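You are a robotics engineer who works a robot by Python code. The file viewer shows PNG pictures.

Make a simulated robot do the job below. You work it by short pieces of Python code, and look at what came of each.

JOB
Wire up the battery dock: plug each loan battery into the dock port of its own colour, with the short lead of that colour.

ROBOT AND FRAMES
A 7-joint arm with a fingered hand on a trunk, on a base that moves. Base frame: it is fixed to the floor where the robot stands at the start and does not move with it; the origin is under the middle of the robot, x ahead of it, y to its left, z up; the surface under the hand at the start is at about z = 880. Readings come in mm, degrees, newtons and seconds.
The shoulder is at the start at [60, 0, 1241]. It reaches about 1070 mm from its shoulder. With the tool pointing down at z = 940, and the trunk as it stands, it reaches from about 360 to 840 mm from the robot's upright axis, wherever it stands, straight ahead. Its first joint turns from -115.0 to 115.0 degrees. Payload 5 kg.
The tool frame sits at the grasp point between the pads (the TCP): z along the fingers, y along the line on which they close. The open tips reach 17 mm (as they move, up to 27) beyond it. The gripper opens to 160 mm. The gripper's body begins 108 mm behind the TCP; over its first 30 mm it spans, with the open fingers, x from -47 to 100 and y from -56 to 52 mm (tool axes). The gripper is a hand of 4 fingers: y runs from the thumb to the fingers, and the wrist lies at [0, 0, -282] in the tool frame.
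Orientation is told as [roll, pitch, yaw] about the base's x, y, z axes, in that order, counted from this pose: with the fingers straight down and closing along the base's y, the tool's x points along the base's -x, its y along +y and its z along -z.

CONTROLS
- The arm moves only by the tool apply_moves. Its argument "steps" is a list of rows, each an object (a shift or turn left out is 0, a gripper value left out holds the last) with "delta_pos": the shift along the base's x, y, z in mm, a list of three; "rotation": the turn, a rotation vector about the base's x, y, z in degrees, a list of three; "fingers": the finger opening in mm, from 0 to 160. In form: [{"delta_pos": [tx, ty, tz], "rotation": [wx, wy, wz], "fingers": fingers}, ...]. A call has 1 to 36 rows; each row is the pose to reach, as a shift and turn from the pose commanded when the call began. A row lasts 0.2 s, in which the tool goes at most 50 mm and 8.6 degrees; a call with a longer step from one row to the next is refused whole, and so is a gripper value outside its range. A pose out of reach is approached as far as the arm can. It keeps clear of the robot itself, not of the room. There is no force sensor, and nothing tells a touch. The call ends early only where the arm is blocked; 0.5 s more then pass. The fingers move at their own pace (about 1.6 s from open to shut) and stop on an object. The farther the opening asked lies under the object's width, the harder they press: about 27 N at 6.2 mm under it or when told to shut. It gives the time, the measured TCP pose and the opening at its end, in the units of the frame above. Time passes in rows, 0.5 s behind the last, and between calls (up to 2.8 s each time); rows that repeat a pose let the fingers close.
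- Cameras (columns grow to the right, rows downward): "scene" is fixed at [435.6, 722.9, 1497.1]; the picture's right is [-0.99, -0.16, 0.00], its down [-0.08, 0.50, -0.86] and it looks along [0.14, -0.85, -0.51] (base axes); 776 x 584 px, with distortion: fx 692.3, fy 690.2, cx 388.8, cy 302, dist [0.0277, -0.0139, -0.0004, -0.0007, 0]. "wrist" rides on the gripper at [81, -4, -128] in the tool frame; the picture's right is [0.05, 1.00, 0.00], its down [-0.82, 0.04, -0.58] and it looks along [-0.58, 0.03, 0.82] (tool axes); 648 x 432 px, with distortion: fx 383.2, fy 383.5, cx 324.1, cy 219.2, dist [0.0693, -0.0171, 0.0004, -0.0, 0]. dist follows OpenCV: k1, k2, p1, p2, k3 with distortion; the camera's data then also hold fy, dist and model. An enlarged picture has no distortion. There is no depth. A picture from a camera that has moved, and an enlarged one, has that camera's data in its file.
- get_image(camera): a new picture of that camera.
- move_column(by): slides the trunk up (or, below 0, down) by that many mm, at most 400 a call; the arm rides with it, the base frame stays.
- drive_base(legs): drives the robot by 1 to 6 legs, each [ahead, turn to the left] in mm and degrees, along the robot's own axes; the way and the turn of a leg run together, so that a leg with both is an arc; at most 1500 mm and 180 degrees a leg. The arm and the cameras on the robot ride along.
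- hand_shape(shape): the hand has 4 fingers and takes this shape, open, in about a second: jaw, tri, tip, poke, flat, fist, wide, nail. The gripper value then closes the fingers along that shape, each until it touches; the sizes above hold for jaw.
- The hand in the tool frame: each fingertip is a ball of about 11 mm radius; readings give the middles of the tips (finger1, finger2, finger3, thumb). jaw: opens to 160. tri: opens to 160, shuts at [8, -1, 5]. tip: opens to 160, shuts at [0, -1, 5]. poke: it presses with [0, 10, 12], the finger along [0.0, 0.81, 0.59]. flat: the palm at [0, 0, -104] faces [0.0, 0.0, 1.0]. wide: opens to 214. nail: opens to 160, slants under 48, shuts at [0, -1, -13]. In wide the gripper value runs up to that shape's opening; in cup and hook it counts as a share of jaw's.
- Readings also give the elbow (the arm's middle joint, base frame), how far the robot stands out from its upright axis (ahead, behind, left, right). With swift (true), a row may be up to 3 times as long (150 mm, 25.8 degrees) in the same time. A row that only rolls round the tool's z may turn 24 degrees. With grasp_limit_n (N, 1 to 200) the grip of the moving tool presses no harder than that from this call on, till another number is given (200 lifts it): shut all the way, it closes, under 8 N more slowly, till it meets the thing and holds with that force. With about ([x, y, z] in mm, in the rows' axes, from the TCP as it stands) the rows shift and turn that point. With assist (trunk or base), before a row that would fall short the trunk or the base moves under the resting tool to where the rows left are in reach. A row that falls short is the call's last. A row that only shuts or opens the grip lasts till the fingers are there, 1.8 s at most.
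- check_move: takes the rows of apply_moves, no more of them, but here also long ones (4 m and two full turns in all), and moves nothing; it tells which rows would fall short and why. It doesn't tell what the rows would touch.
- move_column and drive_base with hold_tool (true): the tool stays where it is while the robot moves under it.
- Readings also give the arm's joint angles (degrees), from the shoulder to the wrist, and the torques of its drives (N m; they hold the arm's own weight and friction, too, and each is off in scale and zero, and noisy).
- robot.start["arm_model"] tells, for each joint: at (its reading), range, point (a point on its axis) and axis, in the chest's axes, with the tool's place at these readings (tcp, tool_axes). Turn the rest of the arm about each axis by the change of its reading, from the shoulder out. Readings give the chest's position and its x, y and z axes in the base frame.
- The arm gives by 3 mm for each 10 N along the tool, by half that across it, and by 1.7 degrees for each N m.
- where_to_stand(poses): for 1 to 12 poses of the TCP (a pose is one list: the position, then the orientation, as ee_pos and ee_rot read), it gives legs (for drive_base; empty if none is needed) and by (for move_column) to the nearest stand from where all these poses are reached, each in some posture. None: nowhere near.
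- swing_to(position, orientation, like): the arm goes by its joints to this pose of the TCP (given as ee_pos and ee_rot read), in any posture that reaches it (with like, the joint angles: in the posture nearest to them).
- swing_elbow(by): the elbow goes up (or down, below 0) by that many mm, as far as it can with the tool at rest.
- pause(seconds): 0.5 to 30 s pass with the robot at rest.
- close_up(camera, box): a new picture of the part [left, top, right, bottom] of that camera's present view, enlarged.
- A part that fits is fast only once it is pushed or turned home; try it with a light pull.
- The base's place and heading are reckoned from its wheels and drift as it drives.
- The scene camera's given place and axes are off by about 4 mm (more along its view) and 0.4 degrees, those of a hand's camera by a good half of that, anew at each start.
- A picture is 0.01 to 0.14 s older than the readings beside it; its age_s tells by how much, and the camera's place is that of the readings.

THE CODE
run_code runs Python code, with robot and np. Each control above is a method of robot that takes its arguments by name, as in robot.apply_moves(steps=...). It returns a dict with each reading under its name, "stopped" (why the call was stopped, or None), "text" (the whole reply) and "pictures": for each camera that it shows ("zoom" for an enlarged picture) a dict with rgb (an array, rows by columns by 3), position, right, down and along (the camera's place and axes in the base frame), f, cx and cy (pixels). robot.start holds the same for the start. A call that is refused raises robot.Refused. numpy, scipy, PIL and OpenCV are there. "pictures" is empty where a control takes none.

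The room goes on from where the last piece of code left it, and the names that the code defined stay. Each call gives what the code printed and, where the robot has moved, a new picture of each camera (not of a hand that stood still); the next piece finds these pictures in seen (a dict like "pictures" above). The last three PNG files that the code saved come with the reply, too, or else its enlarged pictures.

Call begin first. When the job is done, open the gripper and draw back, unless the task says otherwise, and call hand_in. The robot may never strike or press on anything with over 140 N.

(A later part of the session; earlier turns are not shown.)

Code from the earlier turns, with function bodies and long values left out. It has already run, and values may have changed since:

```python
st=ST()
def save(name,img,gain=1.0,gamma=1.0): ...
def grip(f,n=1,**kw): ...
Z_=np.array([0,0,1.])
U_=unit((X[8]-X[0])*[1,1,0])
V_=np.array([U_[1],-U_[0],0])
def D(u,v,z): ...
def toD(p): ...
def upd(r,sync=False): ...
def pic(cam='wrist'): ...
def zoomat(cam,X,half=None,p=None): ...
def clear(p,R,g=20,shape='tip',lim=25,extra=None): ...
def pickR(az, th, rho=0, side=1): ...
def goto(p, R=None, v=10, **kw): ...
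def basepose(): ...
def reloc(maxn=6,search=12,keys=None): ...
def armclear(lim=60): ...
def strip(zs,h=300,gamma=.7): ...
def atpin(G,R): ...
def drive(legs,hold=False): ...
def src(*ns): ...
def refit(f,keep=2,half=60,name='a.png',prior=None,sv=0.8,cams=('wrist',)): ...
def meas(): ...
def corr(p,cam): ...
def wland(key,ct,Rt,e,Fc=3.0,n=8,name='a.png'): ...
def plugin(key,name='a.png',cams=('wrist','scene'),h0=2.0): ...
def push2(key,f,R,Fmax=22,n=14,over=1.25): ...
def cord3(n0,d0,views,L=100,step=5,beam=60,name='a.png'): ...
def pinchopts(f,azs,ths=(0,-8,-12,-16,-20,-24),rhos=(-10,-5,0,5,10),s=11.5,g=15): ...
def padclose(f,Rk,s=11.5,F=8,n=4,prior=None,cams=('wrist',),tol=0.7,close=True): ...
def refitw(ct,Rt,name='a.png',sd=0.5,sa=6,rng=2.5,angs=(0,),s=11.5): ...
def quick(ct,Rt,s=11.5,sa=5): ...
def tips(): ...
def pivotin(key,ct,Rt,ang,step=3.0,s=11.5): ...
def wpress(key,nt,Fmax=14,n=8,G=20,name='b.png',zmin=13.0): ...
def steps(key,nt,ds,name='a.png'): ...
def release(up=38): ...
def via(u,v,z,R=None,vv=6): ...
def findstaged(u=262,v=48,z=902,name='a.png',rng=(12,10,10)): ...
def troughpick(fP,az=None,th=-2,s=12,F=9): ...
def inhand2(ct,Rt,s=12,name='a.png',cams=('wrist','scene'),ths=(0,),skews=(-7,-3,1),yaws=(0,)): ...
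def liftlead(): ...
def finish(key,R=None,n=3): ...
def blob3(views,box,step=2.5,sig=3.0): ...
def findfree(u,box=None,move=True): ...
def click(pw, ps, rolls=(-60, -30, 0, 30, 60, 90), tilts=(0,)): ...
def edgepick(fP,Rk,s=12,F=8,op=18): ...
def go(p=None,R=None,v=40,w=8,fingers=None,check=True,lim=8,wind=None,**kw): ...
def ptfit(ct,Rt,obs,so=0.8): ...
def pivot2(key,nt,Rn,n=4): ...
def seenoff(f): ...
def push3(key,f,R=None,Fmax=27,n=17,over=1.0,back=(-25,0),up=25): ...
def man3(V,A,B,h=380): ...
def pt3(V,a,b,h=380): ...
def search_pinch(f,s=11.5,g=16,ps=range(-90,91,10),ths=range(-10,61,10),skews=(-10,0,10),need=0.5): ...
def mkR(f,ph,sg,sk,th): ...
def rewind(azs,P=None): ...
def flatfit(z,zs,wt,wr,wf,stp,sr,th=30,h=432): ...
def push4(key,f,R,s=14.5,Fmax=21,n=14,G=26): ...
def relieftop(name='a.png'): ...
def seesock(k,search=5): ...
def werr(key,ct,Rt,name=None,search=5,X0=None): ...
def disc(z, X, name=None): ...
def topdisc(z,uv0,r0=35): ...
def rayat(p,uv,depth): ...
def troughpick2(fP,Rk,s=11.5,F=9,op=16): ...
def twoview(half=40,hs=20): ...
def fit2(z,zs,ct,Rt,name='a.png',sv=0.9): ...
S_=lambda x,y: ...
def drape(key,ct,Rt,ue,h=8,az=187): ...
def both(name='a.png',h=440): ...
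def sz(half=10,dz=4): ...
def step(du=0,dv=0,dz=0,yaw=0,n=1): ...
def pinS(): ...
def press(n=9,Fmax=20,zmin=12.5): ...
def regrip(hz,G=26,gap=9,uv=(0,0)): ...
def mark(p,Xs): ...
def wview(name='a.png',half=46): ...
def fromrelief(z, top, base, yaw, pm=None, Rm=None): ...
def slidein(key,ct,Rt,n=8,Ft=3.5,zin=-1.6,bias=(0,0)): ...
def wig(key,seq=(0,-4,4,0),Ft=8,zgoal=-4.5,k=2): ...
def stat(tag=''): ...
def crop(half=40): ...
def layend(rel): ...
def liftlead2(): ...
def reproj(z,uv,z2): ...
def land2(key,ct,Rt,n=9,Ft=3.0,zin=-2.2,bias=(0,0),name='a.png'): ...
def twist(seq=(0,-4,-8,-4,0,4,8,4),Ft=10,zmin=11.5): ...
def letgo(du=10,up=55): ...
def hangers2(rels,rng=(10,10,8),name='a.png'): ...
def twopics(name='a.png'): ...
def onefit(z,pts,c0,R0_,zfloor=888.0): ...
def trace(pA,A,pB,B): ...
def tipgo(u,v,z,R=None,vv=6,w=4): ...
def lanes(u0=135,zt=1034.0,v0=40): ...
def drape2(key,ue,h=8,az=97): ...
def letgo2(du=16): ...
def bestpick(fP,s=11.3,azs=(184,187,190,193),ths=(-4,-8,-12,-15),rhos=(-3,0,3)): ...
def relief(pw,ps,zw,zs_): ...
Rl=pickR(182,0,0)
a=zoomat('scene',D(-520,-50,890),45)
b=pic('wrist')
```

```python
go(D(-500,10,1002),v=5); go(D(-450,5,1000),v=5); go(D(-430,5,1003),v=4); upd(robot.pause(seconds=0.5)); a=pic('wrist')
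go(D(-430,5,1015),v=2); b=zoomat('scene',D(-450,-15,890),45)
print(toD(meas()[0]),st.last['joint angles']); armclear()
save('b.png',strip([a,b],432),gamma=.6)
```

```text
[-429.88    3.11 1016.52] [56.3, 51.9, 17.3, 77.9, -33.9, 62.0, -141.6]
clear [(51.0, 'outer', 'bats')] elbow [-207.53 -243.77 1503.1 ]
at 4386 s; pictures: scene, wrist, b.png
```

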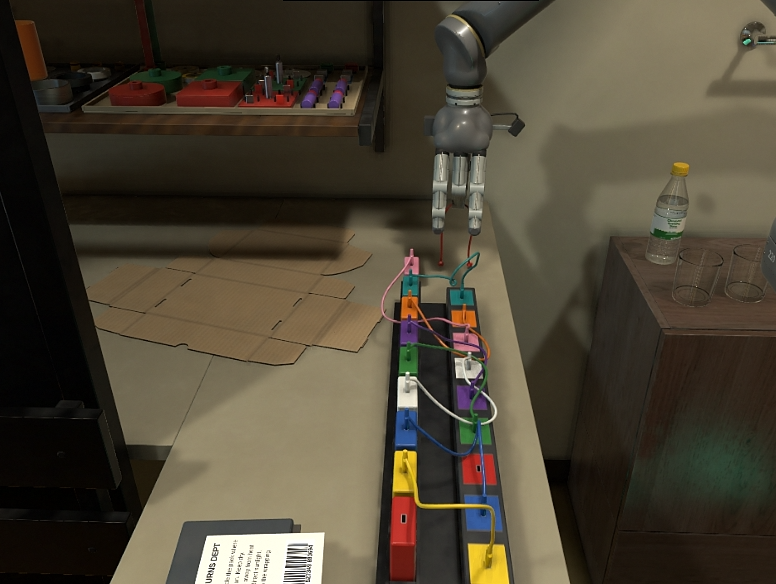

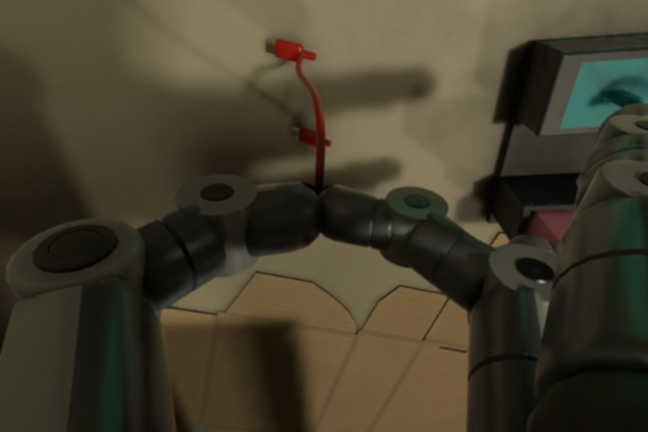

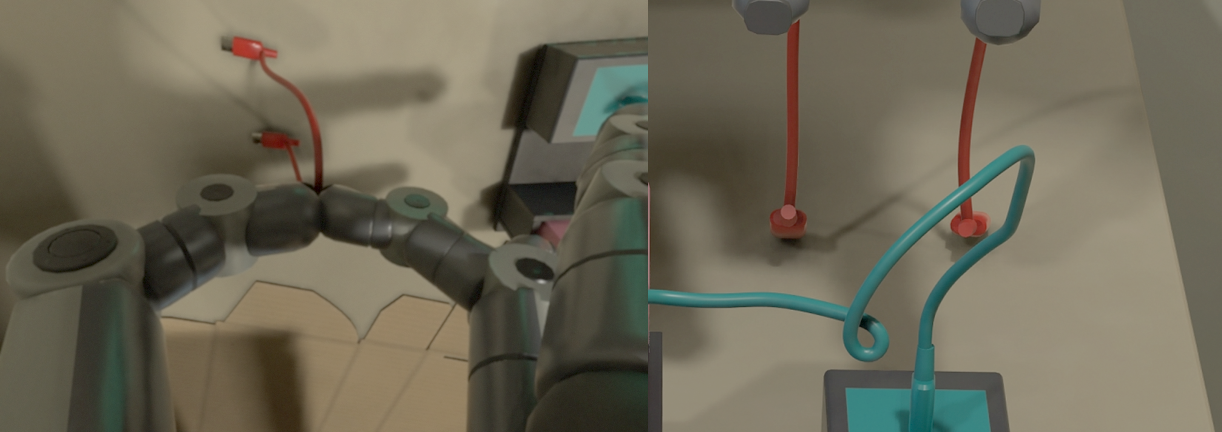

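```python
go(D(-432,5,1040),v=2); go(D(-440,0,1050),v=4); goto(D(-555,-92,1050),v=4); upd(robot.pause(seconds=3)); a=zoomat('scene',D(-555,-92,905),40); aw=zoomat('wrist',D(-555,-92,905),90)
pm=meas()[0]; print(toD(pm),st.last['joint angles'])
save('b.png',strip([a,aw],432),gamma=.6)
```

```text
[-555.15  -93.14 1051.38] [66.1, 56.9, 15.8, 61.7, -35.8, 74.8, -161.4]
at 4404 s; pictures: scene, wrist, b.png
```

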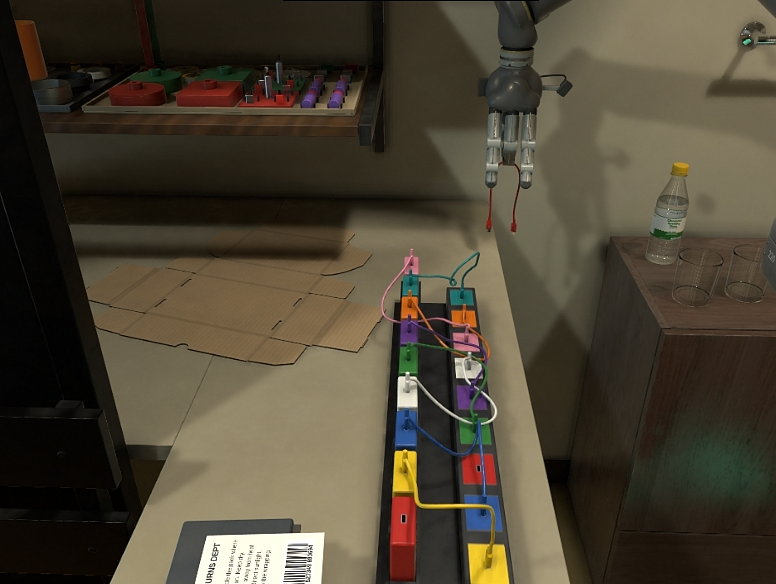

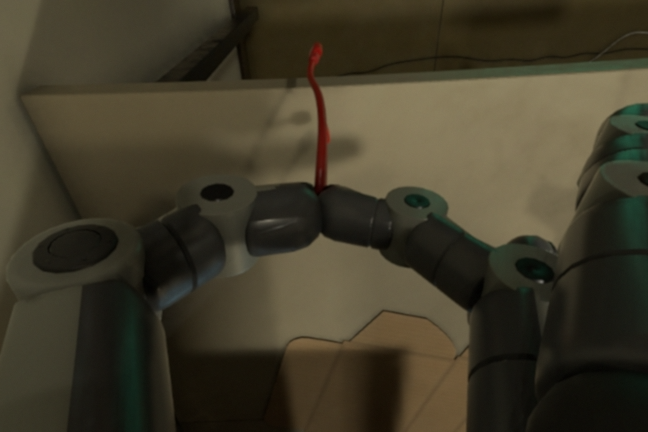

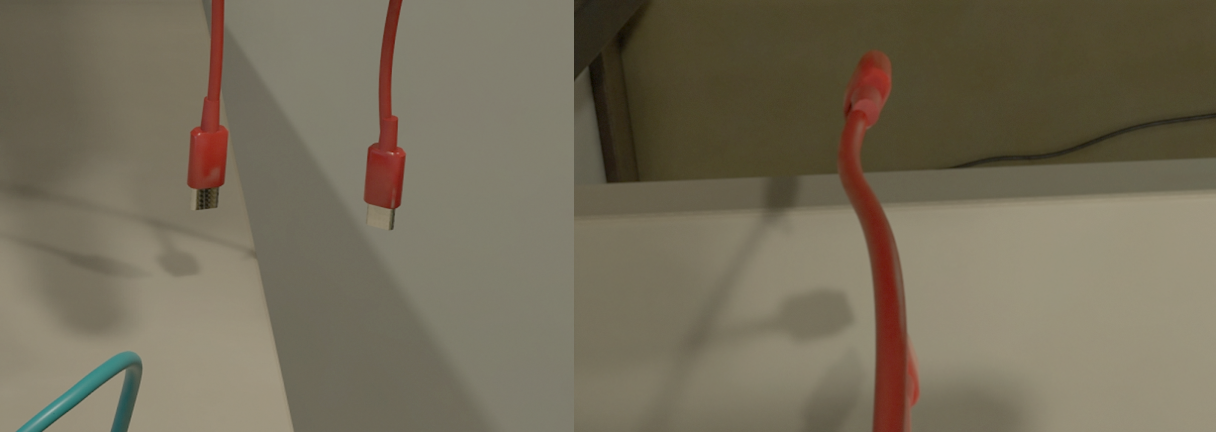

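```python
go(st.p-Z_*20,v=4); go(st.p+U_*25-Z_*18,v=3); go(st.p+U_*35-Z_*25,v=4); go(st.p+U_*35-Z_*25,v=4); upd(robot.pause(seconds=1.5))
a=zoomat('scene',D(-490,-92,870),55); aw=pic('wrist'); print(toD(meas()[0]),st.last['joint angles']); armclear()
save('b.png',strip([a,aw],432),gamma=.6)
```

```text
[-460.26  -92.28  963.57] [64.8, 52.9, 16.0, 84.9, -32.1, 52.4, -145.7]
clear [] elbow [-232.91 -284.5  1498.6 ]
at 4418 s; pictures: scene, wrist, b.png
```

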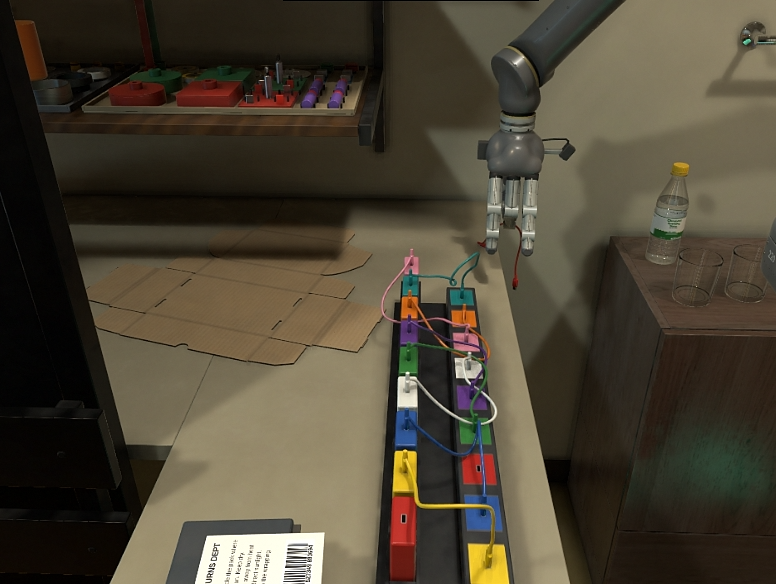

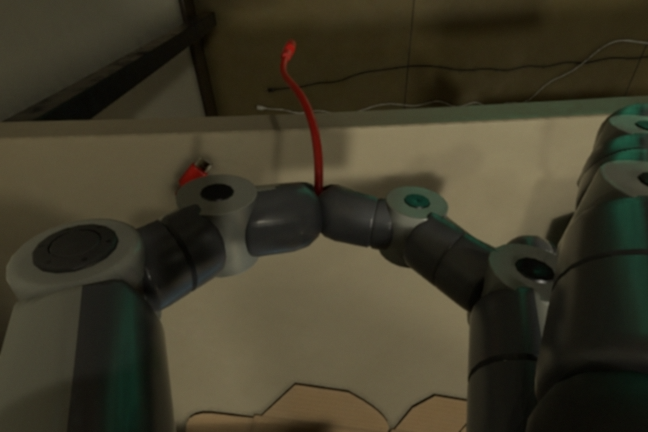

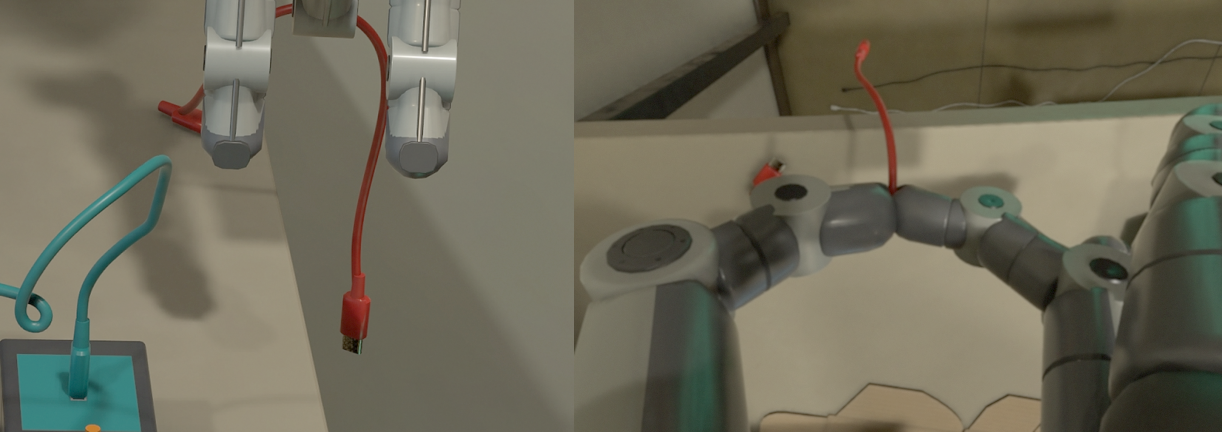

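```python
Rl=pickR(182,0,4)
go(D(-458,-55,948),v=4); go(D(-456,-20,925),Rl,v=4); go(D(-455,0,903),v=4,lim=3); upd(robot.pause(seconds=1)); a=zoomat('scene',D(-470,-100,870),40)
go(st.p+V_*12,v=3,lim=3); upd(robot.pause(seconds=1)); b=zoomat('scene',D(-470,-100,870),40); print(toD(meas()[0]),st.last['joint angles']); armclear()
save('b.png',strip([a,b],432),gamma=.6)
```

```text
[-454.     11.69  903.23] [56.3, 67.8, 16.5, 64.3, -32.7, 61.8, -145.9]
clear [(13.8, 'outer', 'table'), (23.2, 'thumb', 'table'), (24.7, 'finger', 'table'), (33.9, 'outer', 'dock'), (36.2, 'outer', 'tray')] elbow [-243.5  -221.02 1407.5 ]
at 4430 s; pictures: scene, wrist, b.png
```

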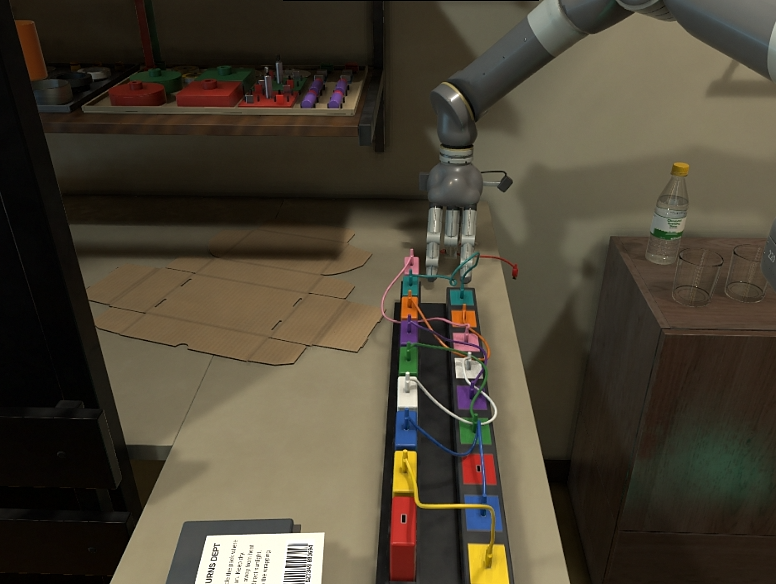

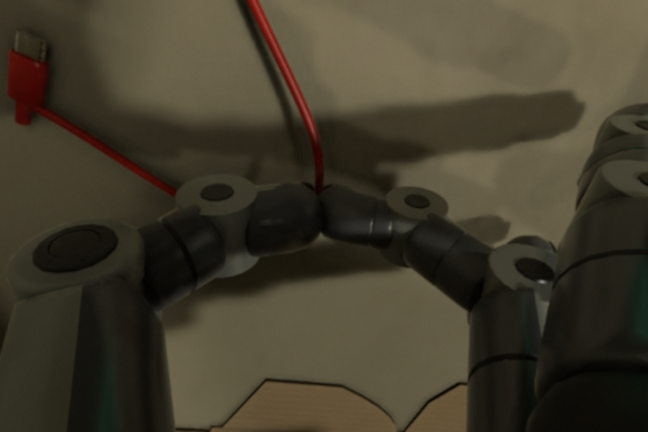

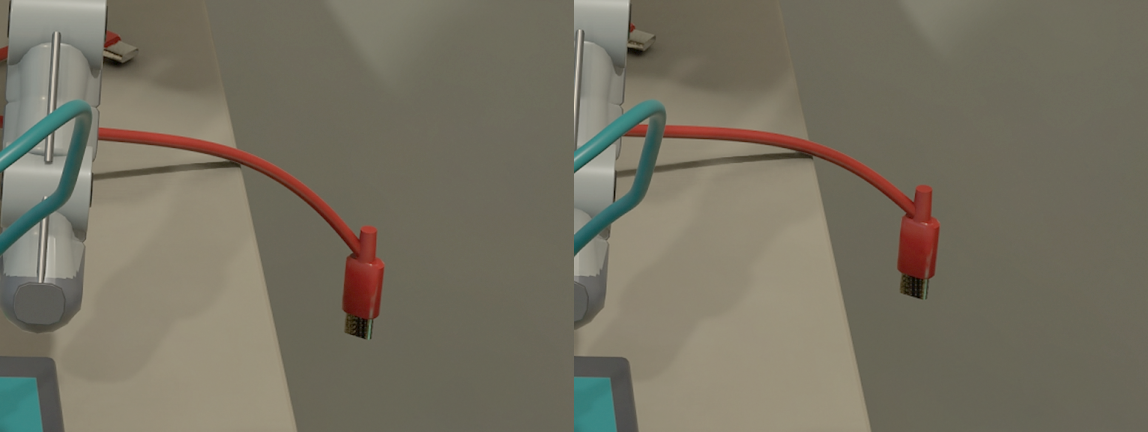

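```python
go(st.p+V_*12-Z_*4-U_*3,pickR(182,0,6),v=3,lim=3); go(st.p-Z_*7,v=3,lim=3); upd(robot.pause(seconds=1)); a=zoomat('scene',D(-470,-100,870),40); print(toD(meas()[0]),st.last['joint angles']); armclear()
save('b.png',a['rgb'],gamma=.6)
```

```text
[-457.27   22.58  893.72] [55.7, 71.5, 17.0, 58.5, -32.7, 65.9, -148.7]
clear [(7.6, 'outer', 'table'), (13.2, 'thumb', 'table'), (15.5, 'finger', 'table'), (34.1, 'outer', 'tray'), (37.5, 'outer', 'dock')] elbow [-253.63 -217.34 1381.  ]
at 4434 s; pictures: scene, wrist, b.png
```

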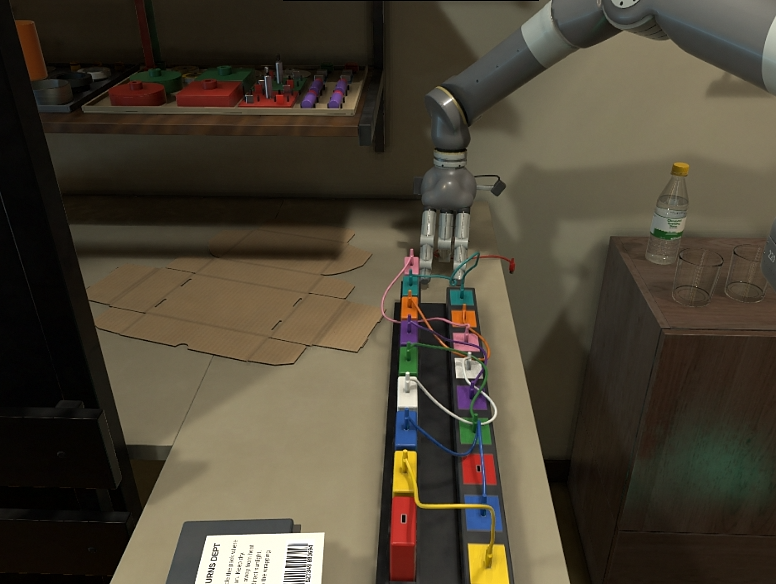

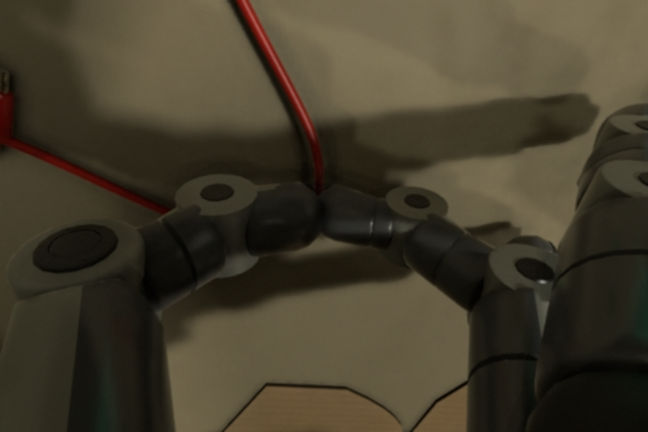

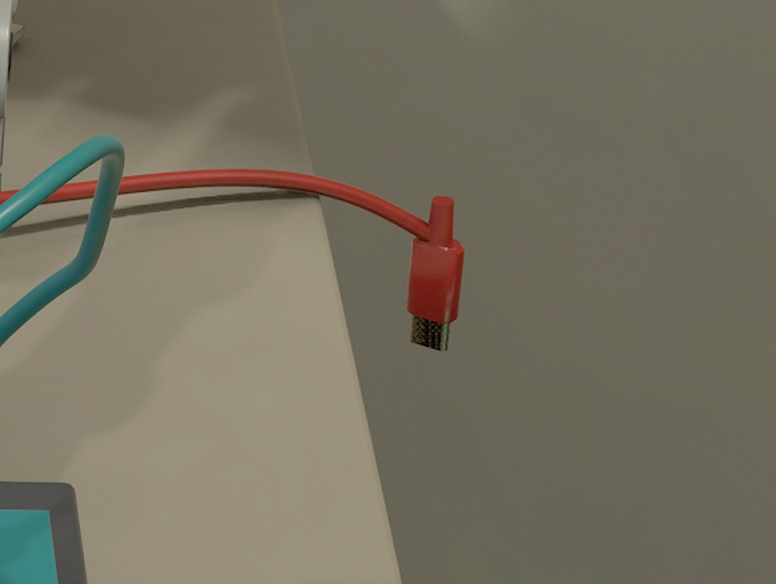

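```python
go(st.p+V_*6.5,v=2,lim=3); go(st.p-Z_*3,v=2,lim=2); upd(robot.pause(seconds=1)); a=zoomat('scene',D(-470,-90,875),40)
grip(8,2); upd(robot.pause(seconds=1)); b=zoomat('scene',D(-470,-90,875),40); grip(16,1); upd(robot.pause(seconds=1.5)); c=zoomat('scene',D(-470,-90,875),40)
print(toD(meas()[0])); save('b.png',strip([a,b,c],400),gamma=.6)
```

```text
[-457.44   29.37  891.25]
at 4441 s; pictures: scene, wrist, b.png
```

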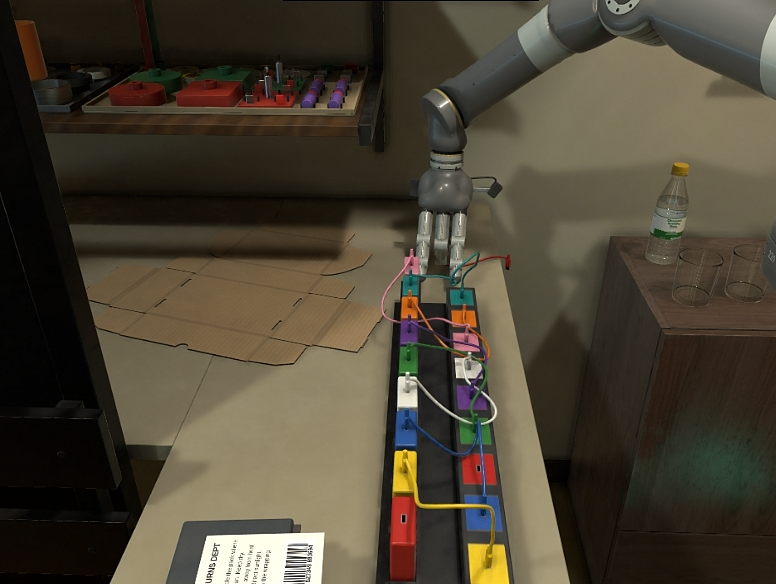

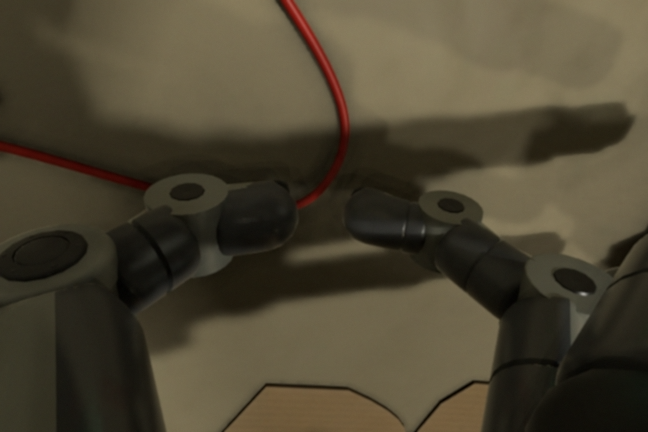

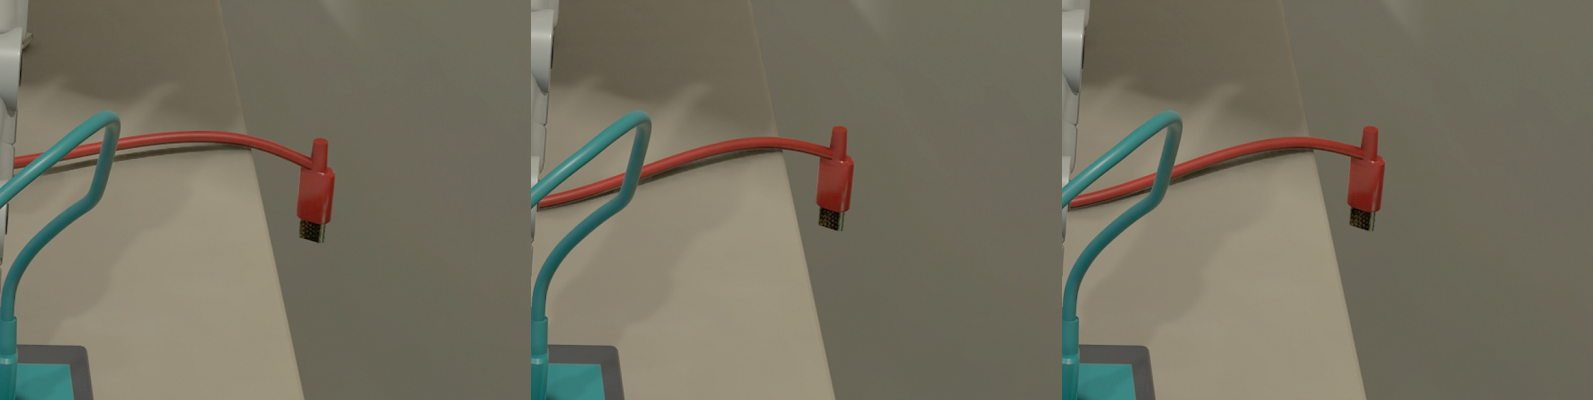

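```python
go(st.p+Z_*40,v=8,check=False); go(D(-455,-60,1050),pickR(182,0,0),v=15)
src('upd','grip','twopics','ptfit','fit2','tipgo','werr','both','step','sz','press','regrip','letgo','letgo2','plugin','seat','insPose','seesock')
```

```text
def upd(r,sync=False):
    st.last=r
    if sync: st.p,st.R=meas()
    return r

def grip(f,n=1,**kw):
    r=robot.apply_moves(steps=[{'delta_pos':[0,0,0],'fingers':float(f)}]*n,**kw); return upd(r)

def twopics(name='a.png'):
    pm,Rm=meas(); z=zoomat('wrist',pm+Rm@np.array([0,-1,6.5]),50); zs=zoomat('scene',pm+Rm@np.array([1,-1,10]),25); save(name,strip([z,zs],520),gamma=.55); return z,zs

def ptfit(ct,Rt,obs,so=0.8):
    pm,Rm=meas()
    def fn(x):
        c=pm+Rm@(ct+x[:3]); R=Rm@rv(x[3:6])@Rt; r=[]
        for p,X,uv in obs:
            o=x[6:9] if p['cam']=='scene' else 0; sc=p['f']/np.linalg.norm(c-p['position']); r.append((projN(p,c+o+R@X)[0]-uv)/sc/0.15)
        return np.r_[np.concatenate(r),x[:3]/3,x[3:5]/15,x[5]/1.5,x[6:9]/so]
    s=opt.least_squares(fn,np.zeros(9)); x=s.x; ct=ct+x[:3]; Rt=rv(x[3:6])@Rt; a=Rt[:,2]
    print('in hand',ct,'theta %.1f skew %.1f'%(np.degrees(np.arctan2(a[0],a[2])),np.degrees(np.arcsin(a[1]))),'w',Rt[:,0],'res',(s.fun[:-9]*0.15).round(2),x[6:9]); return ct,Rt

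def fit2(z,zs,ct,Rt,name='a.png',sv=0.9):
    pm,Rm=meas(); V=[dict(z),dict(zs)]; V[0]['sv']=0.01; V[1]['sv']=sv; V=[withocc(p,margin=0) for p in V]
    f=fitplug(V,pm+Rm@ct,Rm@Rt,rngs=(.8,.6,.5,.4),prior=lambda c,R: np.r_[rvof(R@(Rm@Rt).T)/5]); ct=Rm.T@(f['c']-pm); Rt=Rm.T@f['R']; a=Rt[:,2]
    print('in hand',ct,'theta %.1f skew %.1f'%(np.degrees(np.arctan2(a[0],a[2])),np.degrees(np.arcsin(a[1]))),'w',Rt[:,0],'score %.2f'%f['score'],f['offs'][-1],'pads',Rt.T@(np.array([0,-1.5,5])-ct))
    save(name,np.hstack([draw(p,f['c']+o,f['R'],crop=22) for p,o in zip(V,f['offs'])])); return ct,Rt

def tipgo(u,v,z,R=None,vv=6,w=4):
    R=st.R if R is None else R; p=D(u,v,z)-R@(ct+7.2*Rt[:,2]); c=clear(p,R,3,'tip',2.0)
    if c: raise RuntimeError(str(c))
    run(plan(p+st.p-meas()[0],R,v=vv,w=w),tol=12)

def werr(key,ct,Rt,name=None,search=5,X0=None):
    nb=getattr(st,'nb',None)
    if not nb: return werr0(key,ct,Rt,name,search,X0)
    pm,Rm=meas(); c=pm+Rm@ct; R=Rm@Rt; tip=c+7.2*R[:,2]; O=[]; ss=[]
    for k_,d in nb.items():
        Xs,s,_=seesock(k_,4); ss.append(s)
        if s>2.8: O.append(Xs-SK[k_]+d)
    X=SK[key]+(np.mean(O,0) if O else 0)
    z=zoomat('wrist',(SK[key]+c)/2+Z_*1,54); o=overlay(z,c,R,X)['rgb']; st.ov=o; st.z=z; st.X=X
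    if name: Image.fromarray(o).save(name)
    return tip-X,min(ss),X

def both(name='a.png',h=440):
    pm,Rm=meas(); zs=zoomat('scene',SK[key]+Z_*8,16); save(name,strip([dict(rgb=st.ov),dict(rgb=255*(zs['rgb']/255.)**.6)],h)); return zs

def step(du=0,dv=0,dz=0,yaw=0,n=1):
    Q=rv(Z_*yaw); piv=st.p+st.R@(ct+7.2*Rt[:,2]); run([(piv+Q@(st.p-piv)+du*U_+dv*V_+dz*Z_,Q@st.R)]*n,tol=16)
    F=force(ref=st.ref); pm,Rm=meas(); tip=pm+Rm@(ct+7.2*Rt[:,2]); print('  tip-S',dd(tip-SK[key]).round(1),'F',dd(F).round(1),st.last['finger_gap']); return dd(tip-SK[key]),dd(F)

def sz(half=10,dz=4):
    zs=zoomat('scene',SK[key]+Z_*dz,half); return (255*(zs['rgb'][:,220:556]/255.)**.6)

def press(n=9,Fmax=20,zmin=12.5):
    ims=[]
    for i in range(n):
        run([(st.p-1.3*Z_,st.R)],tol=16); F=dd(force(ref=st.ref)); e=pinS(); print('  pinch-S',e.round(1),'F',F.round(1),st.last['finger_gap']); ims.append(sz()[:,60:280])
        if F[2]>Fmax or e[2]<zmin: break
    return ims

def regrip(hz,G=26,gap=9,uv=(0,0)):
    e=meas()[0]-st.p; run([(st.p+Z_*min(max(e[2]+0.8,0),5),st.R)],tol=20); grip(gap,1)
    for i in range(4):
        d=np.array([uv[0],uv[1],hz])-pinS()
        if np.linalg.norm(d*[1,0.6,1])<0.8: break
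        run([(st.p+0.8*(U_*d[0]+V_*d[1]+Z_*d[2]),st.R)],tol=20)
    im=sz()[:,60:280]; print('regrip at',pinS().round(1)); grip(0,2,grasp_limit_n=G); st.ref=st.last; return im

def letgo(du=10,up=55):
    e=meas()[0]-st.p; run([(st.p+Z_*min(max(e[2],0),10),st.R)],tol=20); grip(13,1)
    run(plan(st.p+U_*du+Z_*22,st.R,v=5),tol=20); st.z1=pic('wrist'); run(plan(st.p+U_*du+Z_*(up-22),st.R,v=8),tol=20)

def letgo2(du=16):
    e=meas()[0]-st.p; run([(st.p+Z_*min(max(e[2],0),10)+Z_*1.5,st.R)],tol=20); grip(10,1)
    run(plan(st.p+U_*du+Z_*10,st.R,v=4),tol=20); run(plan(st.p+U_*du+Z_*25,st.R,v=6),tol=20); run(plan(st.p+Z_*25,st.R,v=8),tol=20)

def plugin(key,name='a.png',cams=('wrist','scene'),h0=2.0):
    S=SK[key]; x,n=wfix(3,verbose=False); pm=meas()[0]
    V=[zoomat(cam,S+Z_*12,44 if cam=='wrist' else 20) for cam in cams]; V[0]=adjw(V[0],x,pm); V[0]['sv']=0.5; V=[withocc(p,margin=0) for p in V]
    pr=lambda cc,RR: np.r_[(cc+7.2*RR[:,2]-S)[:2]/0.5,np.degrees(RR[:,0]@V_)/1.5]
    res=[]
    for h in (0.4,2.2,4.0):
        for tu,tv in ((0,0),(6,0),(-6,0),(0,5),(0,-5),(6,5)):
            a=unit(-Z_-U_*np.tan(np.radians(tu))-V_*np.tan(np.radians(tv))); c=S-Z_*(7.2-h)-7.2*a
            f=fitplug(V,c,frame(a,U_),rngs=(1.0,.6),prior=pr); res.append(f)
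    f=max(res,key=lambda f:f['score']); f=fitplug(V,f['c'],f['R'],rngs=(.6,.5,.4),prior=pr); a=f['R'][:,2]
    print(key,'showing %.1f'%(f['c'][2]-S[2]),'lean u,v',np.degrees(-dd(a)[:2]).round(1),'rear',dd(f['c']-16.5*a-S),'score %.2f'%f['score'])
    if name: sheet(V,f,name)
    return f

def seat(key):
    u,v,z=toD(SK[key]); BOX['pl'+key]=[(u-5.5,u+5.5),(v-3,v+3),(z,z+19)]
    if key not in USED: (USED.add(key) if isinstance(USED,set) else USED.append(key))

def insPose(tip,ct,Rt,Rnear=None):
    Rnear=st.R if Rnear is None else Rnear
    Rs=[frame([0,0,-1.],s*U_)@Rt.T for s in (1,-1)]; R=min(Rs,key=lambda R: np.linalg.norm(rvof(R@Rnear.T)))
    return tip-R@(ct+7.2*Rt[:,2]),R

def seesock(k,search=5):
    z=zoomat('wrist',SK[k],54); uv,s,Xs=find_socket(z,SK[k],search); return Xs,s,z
at 4445 s; pictures: scene, wrist
```

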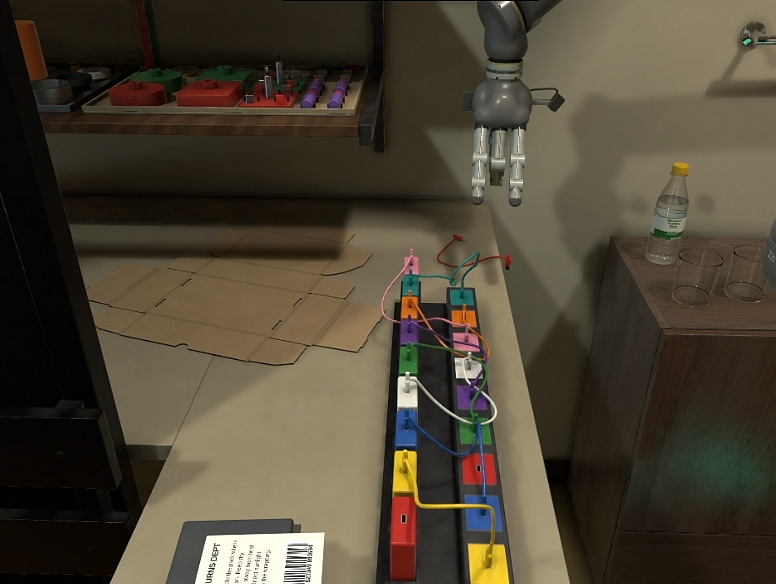

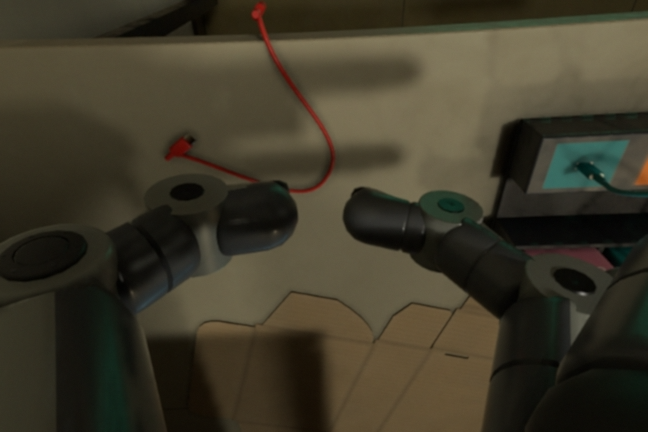

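```python
go(D(-380,-20,1140),pickR(170,0,0),v=18); upd(robot.hand_shape(shape='tip')); grip(15,2)
r=drive([[-140,0]]); st.p,st.R=meas(); print(basepose(),toD(st.p))
go(D(-100,-100,1160),pickR(100,0,0),v=25); go(D(200,130,1130),pickR(20,0,0),v=25); upd(robot.pause(seconds=1)); armclear()
print(reloc(search=18)); print(basepose(),st.last['joint angles'])
```

```text
drive None base (u,v),heading (array([  94.85, -605.43]), np.float64(-5.244033831181529)) tool [-367.97 -156.95 1141.73] err [-1.7   0.46  0.85]
(array([  94.85, -605.43]), np.float64(-5.244033831181529)) [-367.97 -156.95 1141.73]
clear [] elbow [ 139.52 -243.86 1531.  ]
reloc: too few ['Bred']
False
(array([  94.83, -605.33]), np.float64(-5.244033831181529)) [-15.5, 47.2, -1.3, 66.1, -21.3, 78.9, 63.6]
at 4461 s; pictures: scene, wrist, 9691_zoom.png
```

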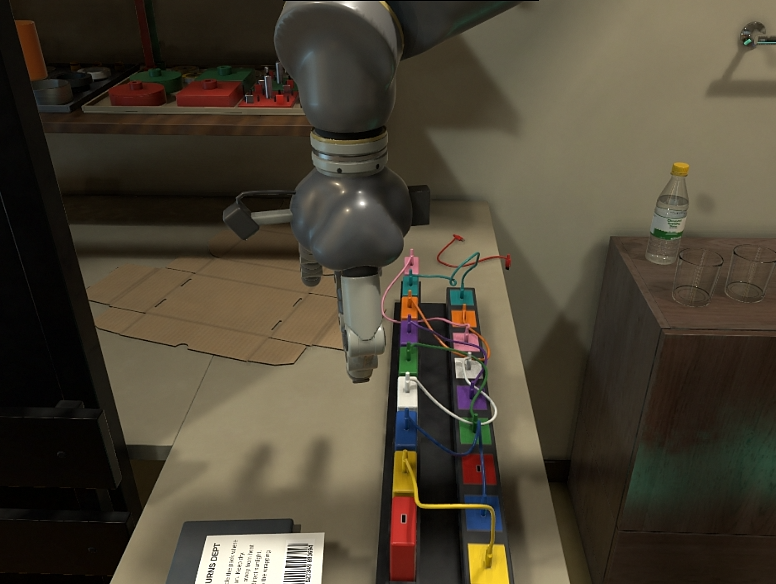

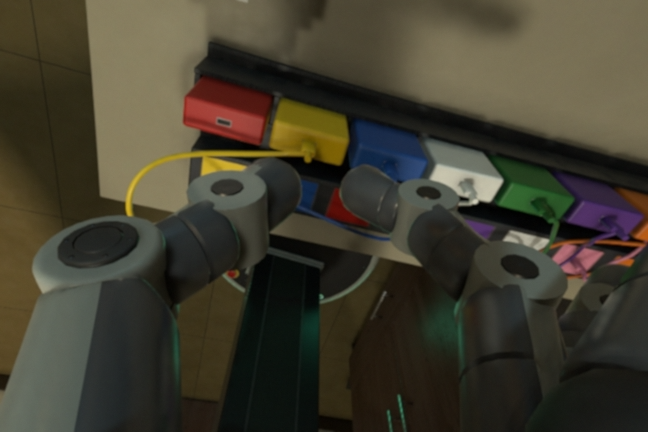

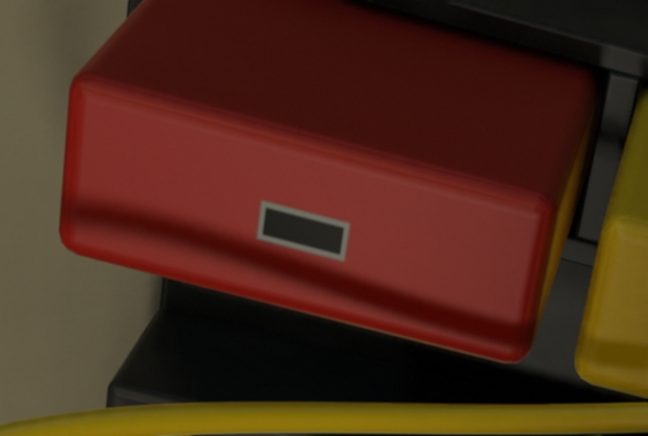

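```python
go(D(200,60,1130),pickR(7,0,0),v=15); upd(robot.pause(seconds=1))
print(reloc(search=18)); print(basepose()); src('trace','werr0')
```

```text
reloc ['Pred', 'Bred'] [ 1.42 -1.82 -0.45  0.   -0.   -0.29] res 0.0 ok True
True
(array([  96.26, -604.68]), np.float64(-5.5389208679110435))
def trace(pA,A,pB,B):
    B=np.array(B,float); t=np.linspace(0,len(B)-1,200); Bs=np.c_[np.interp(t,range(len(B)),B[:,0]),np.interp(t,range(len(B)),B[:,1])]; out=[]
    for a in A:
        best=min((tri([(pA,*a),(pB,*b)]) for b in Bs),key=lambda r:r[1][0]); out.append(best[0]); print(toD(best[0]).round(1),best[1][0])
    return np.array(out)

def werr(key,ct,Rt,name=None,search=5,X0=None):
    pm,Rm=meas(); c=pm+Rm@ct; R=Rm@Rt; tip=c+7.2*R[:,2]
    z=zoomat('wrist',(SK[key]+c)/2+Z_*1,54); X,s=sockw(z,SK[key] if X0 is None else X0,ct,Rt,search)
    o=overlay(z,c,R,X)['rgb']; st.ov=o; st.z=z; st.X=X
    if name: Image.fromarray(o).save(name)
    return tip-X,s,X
at 4464 s; pictures: scene, wrist, 9698_zoom.png, 9699_zoom.png
```

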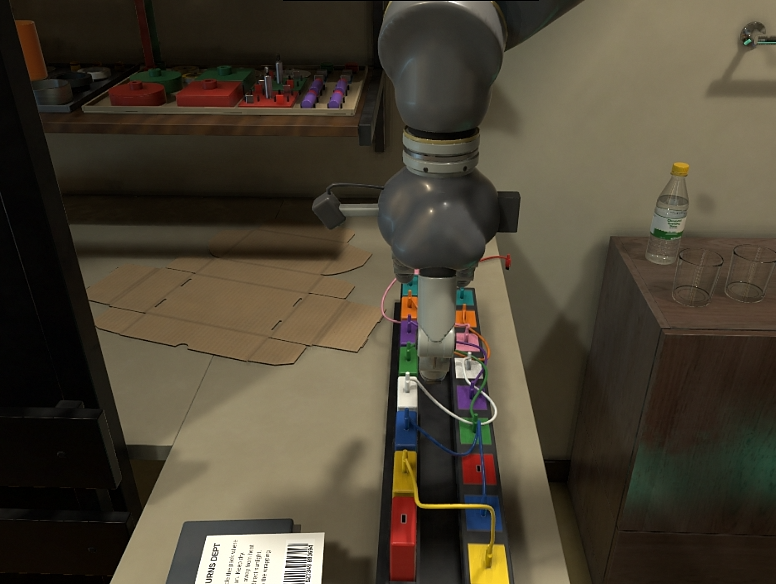

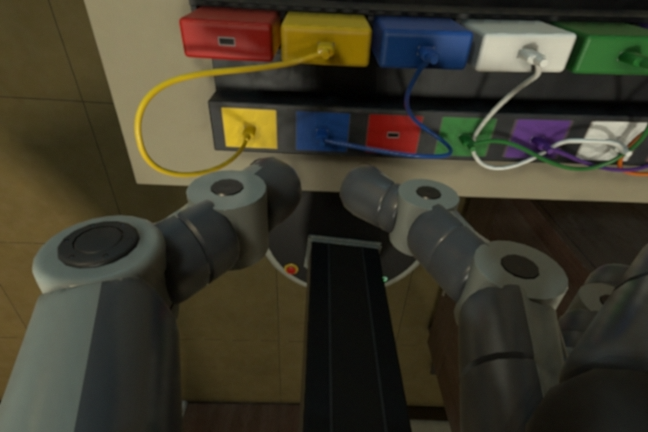

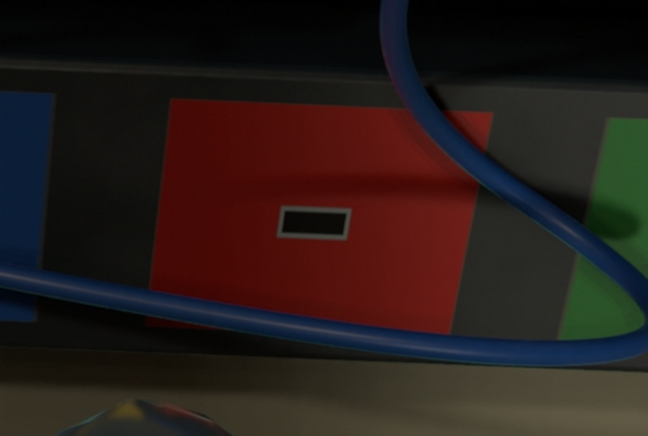

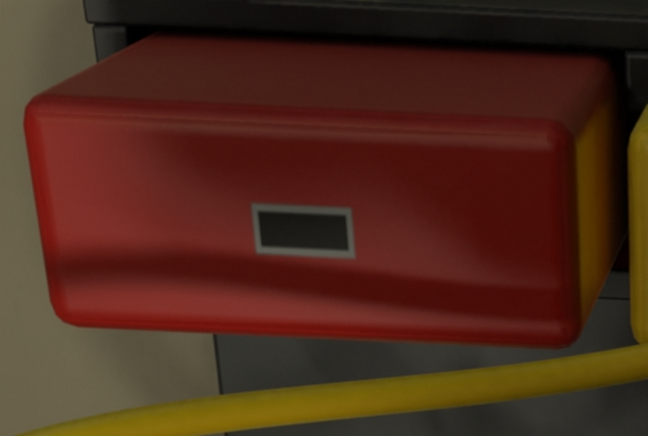

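```python
go(D(100,-60,1160),v=25); go(D(-380,-130,1140),pickR(0,5,4),v=25); go(D(-485,-135,985),pickR(0,9,7),v=18); upd(robot.pause(seconds=1)); armclear(); print(st.last['joint angles'])
```

```text
clear [] elbow [-169.33 -324.28 1492.1 ]
[42.5, 54.1, -11.1, 78.3, 6.1, 44.5, 18.4]
at 4474 s; pictures: scene, wrist
```

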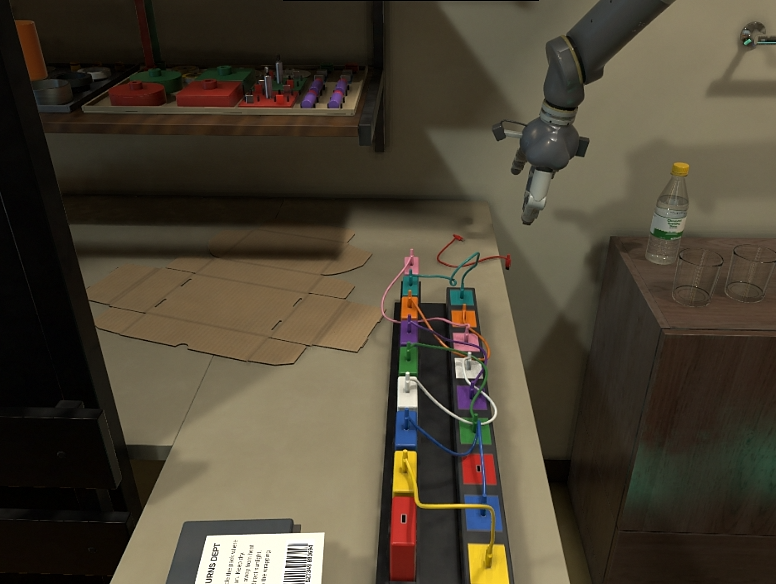

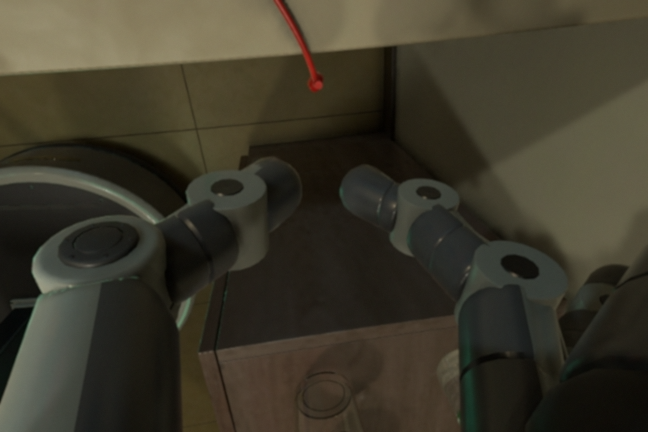

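```python
fP=click((316,83),(508,262),rolls=(30,50,70,90,110,130))
pinchopts(fP,(-30,-20,-10,0,10),ths=(4,8,12),rhos=(0,3,6,9))
```

```text
[-497.43 -106.49  869.01] [1.11, 1.11]
wfix: no socket
plug c [-497.85 -105.54  859.1 ] a [-0.03 -0.   -1.  ] w [-0.72  0.7   0.02] score 0.56 offs [-1.17  0.37 -0.33]
[(5.4, 10, 4, 9, 42, ['finger']), (5.3, 10, 4, 6, 41, ['finger']), (5.1, 10, 4, 3, 41, ['finger']), (2.3, 0, 4, 3, 51, ['thumb'])]
[(5.8, 10, 8, 3, 41, ['finger']), (5.8, 10, 8, 6, 41, ['finger']), (5.8, 10, 8, 9, 42, ['finger']), (2.9, 0, 8, 0, 51, ['thumb'])]
[(5.8, 10, 12, 3, 41, ['finger']), (5.8, 10, 12, 6, 41, ['finger']), (5.8, 10, 12, 9, 42, ['finger']), (4.0, 10, 12, 0, 41, ['outer'])]
at 4474 s; pictures: a.png
```

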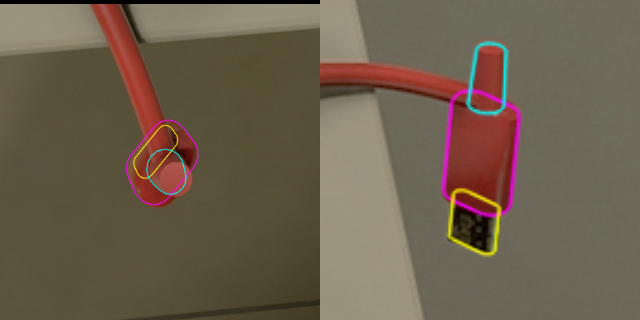

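```python
for az in (-35,-25,-20,-15,-10):
    out=[]
    for th in (0,4,8,12,16,20):
        for rho in (-15,-10,-5,0,5):
            Rk=pickR(az,th,rho); G=fP['c']-11.5*fP['R'][:,2]; c=clear(atpin(G,Rk),Rk,14,'tip',20)+clear(atpin(G,Rk),Rk,7,'tip',20); c.sort()
            out.append((c[0][0] if c else 20,th,rho,round(np.degrees(np.arcsin(abs(Rk[:,1]@fP['R'][:,0])))),c[0][1] if c else ''))
    out.sort(key=lambda o:-o[0]); print(az,out[:3],[o for o in out if o[1]<=12 and abs(o[2])<=10][:2])
```

```text
-35 [(-6.2, 20, -15, 3, 'thumb'), (-6.3, 16, -15, 3, 'thumb'), (-6.5, 12, -15, 3, 'thumb')] [(-7.4, 12, -10, 4, 'thumb'), (-7.7, 8, -10, 4, 'thumb')]
-25 [(-3.8, 16, -15, 13, 'thumb'), (-3.8, 20, -15, 13, 'thumb'), (-3.9, 12, -15, 13, 'thumb')] [(-4.5, 12, -10, 13, 'thumb'), (-4.9, 8, -10, 13, 'thumb')]
-20 [(-2.5, 16, -15, 18, 'thumb'), (-2.5, 20, -15, 18, 'thumb'), (-2.6, 12, -15, 18, 'thumb')] [(-2.9, 12, -10, 18, 'thumb'), (-3.3, 8, -10, 18, 'thumb')]
-15 [(-1.1, 20, -15, 23, 'thumb'), (-1.2, 12, -15, 23, 'thumb'), (-1.2, 16, -15, 23, 'thumb')] [(-1.4, 12, -10, 23, 'thumb'), (-1.6, 12, -5, 24, 'thumb')]
-10 [(0.3, 16, -15, 27, 'thumb'), (0.3, 20, -15, 27, 'thumb'), (0.2, 12, -15, 27, 'thumb')] [(0.1, 12, -10, 28, 'thumb'), (-0.0, 12, -5, 29, 'thumb')]
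at 4474 s; pictures: none, as the robot has not moved
```

```python
Rk=pickR(4,10,5); s=11.5; G=fP['c']-s*fP['R'][:,2]; p=atpin(G,Rk); print(clear(p,Rk,16,'tip',14))
go(p-V_*42+Z_*110,Rk,v=15,fingers=16); go(p-V_*42+Z_*10,Rk,v=12); grip(16,1)
f=refit(fP,prior=None,name=None,cams=('wrist','scene')); st.keep=st.V[:3]
G=f['c']+f['offs'][0]-s*f['R'][:,2]
goto(atpin(G,Rk)-V_*12,Rk,v=8,check=False); f=refit(f,name=None); z0=zoomat('wrist',G,60)
ct,Rt=padclose(f,Rk,s=s,close=False); f=st.fp; armclear(20)
save('b.png',strip([z0,st.zpre],430),gamma=.6)
```

```text
[(4.2, 'thumb', 'table'), (7.8, 'finger', 'table'), (13.9, 'outer', 'table')]
refit c [-498.04 -105.52  858.95] as seen now [-497.29 -106.75  858.8 ] a [-0.03 -0.   -1.  ] w [-0.72  0.7   0.02] score 0.57
refit c [-497.17 -105.8   859.68] as seen now [-497.26 -106.68  860.08] a [-0. -0. -1.] w [-0.58  0.81  0.  ] score 0.63
  pinch error (tool) [13.01  0.26  1.38]
refit c [-497.07 -105.8   859.81] as seen now [-497.1  -106.9   860.43] a [-0. -0. -1.] w [-0.58  0.81  0.  ] score 0.64
  pinch error (tool) [ 0.74 -1.13  0.03]
refit c [-497.22 -105.77  859.8 ] as seen now [-497.89 -106.6   860.43] a [-0. -0. -1.] w [-0.58  0.81  0.  ] score 0.64
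  pinch error (tool) [ 0.7  -0.35  0.02]
refit c [-497.18 -105.74  859.73] as seen now [-497.49 -106.21  860.14] a [-0. -0. -1.] w [-0.58  0.81  0.  ] score 0.65
  pinch error (tool) [-0.43 -0.37 -0.48]
clear [(4.3, 'thumb', 'table'), (8.1, 'finger', 'table'), (14.6, 'outer', 'table')] elbow [-205.36 -309.2  1395.7 ]
at 4480 s; pictures: scene, wrist, b.png
```

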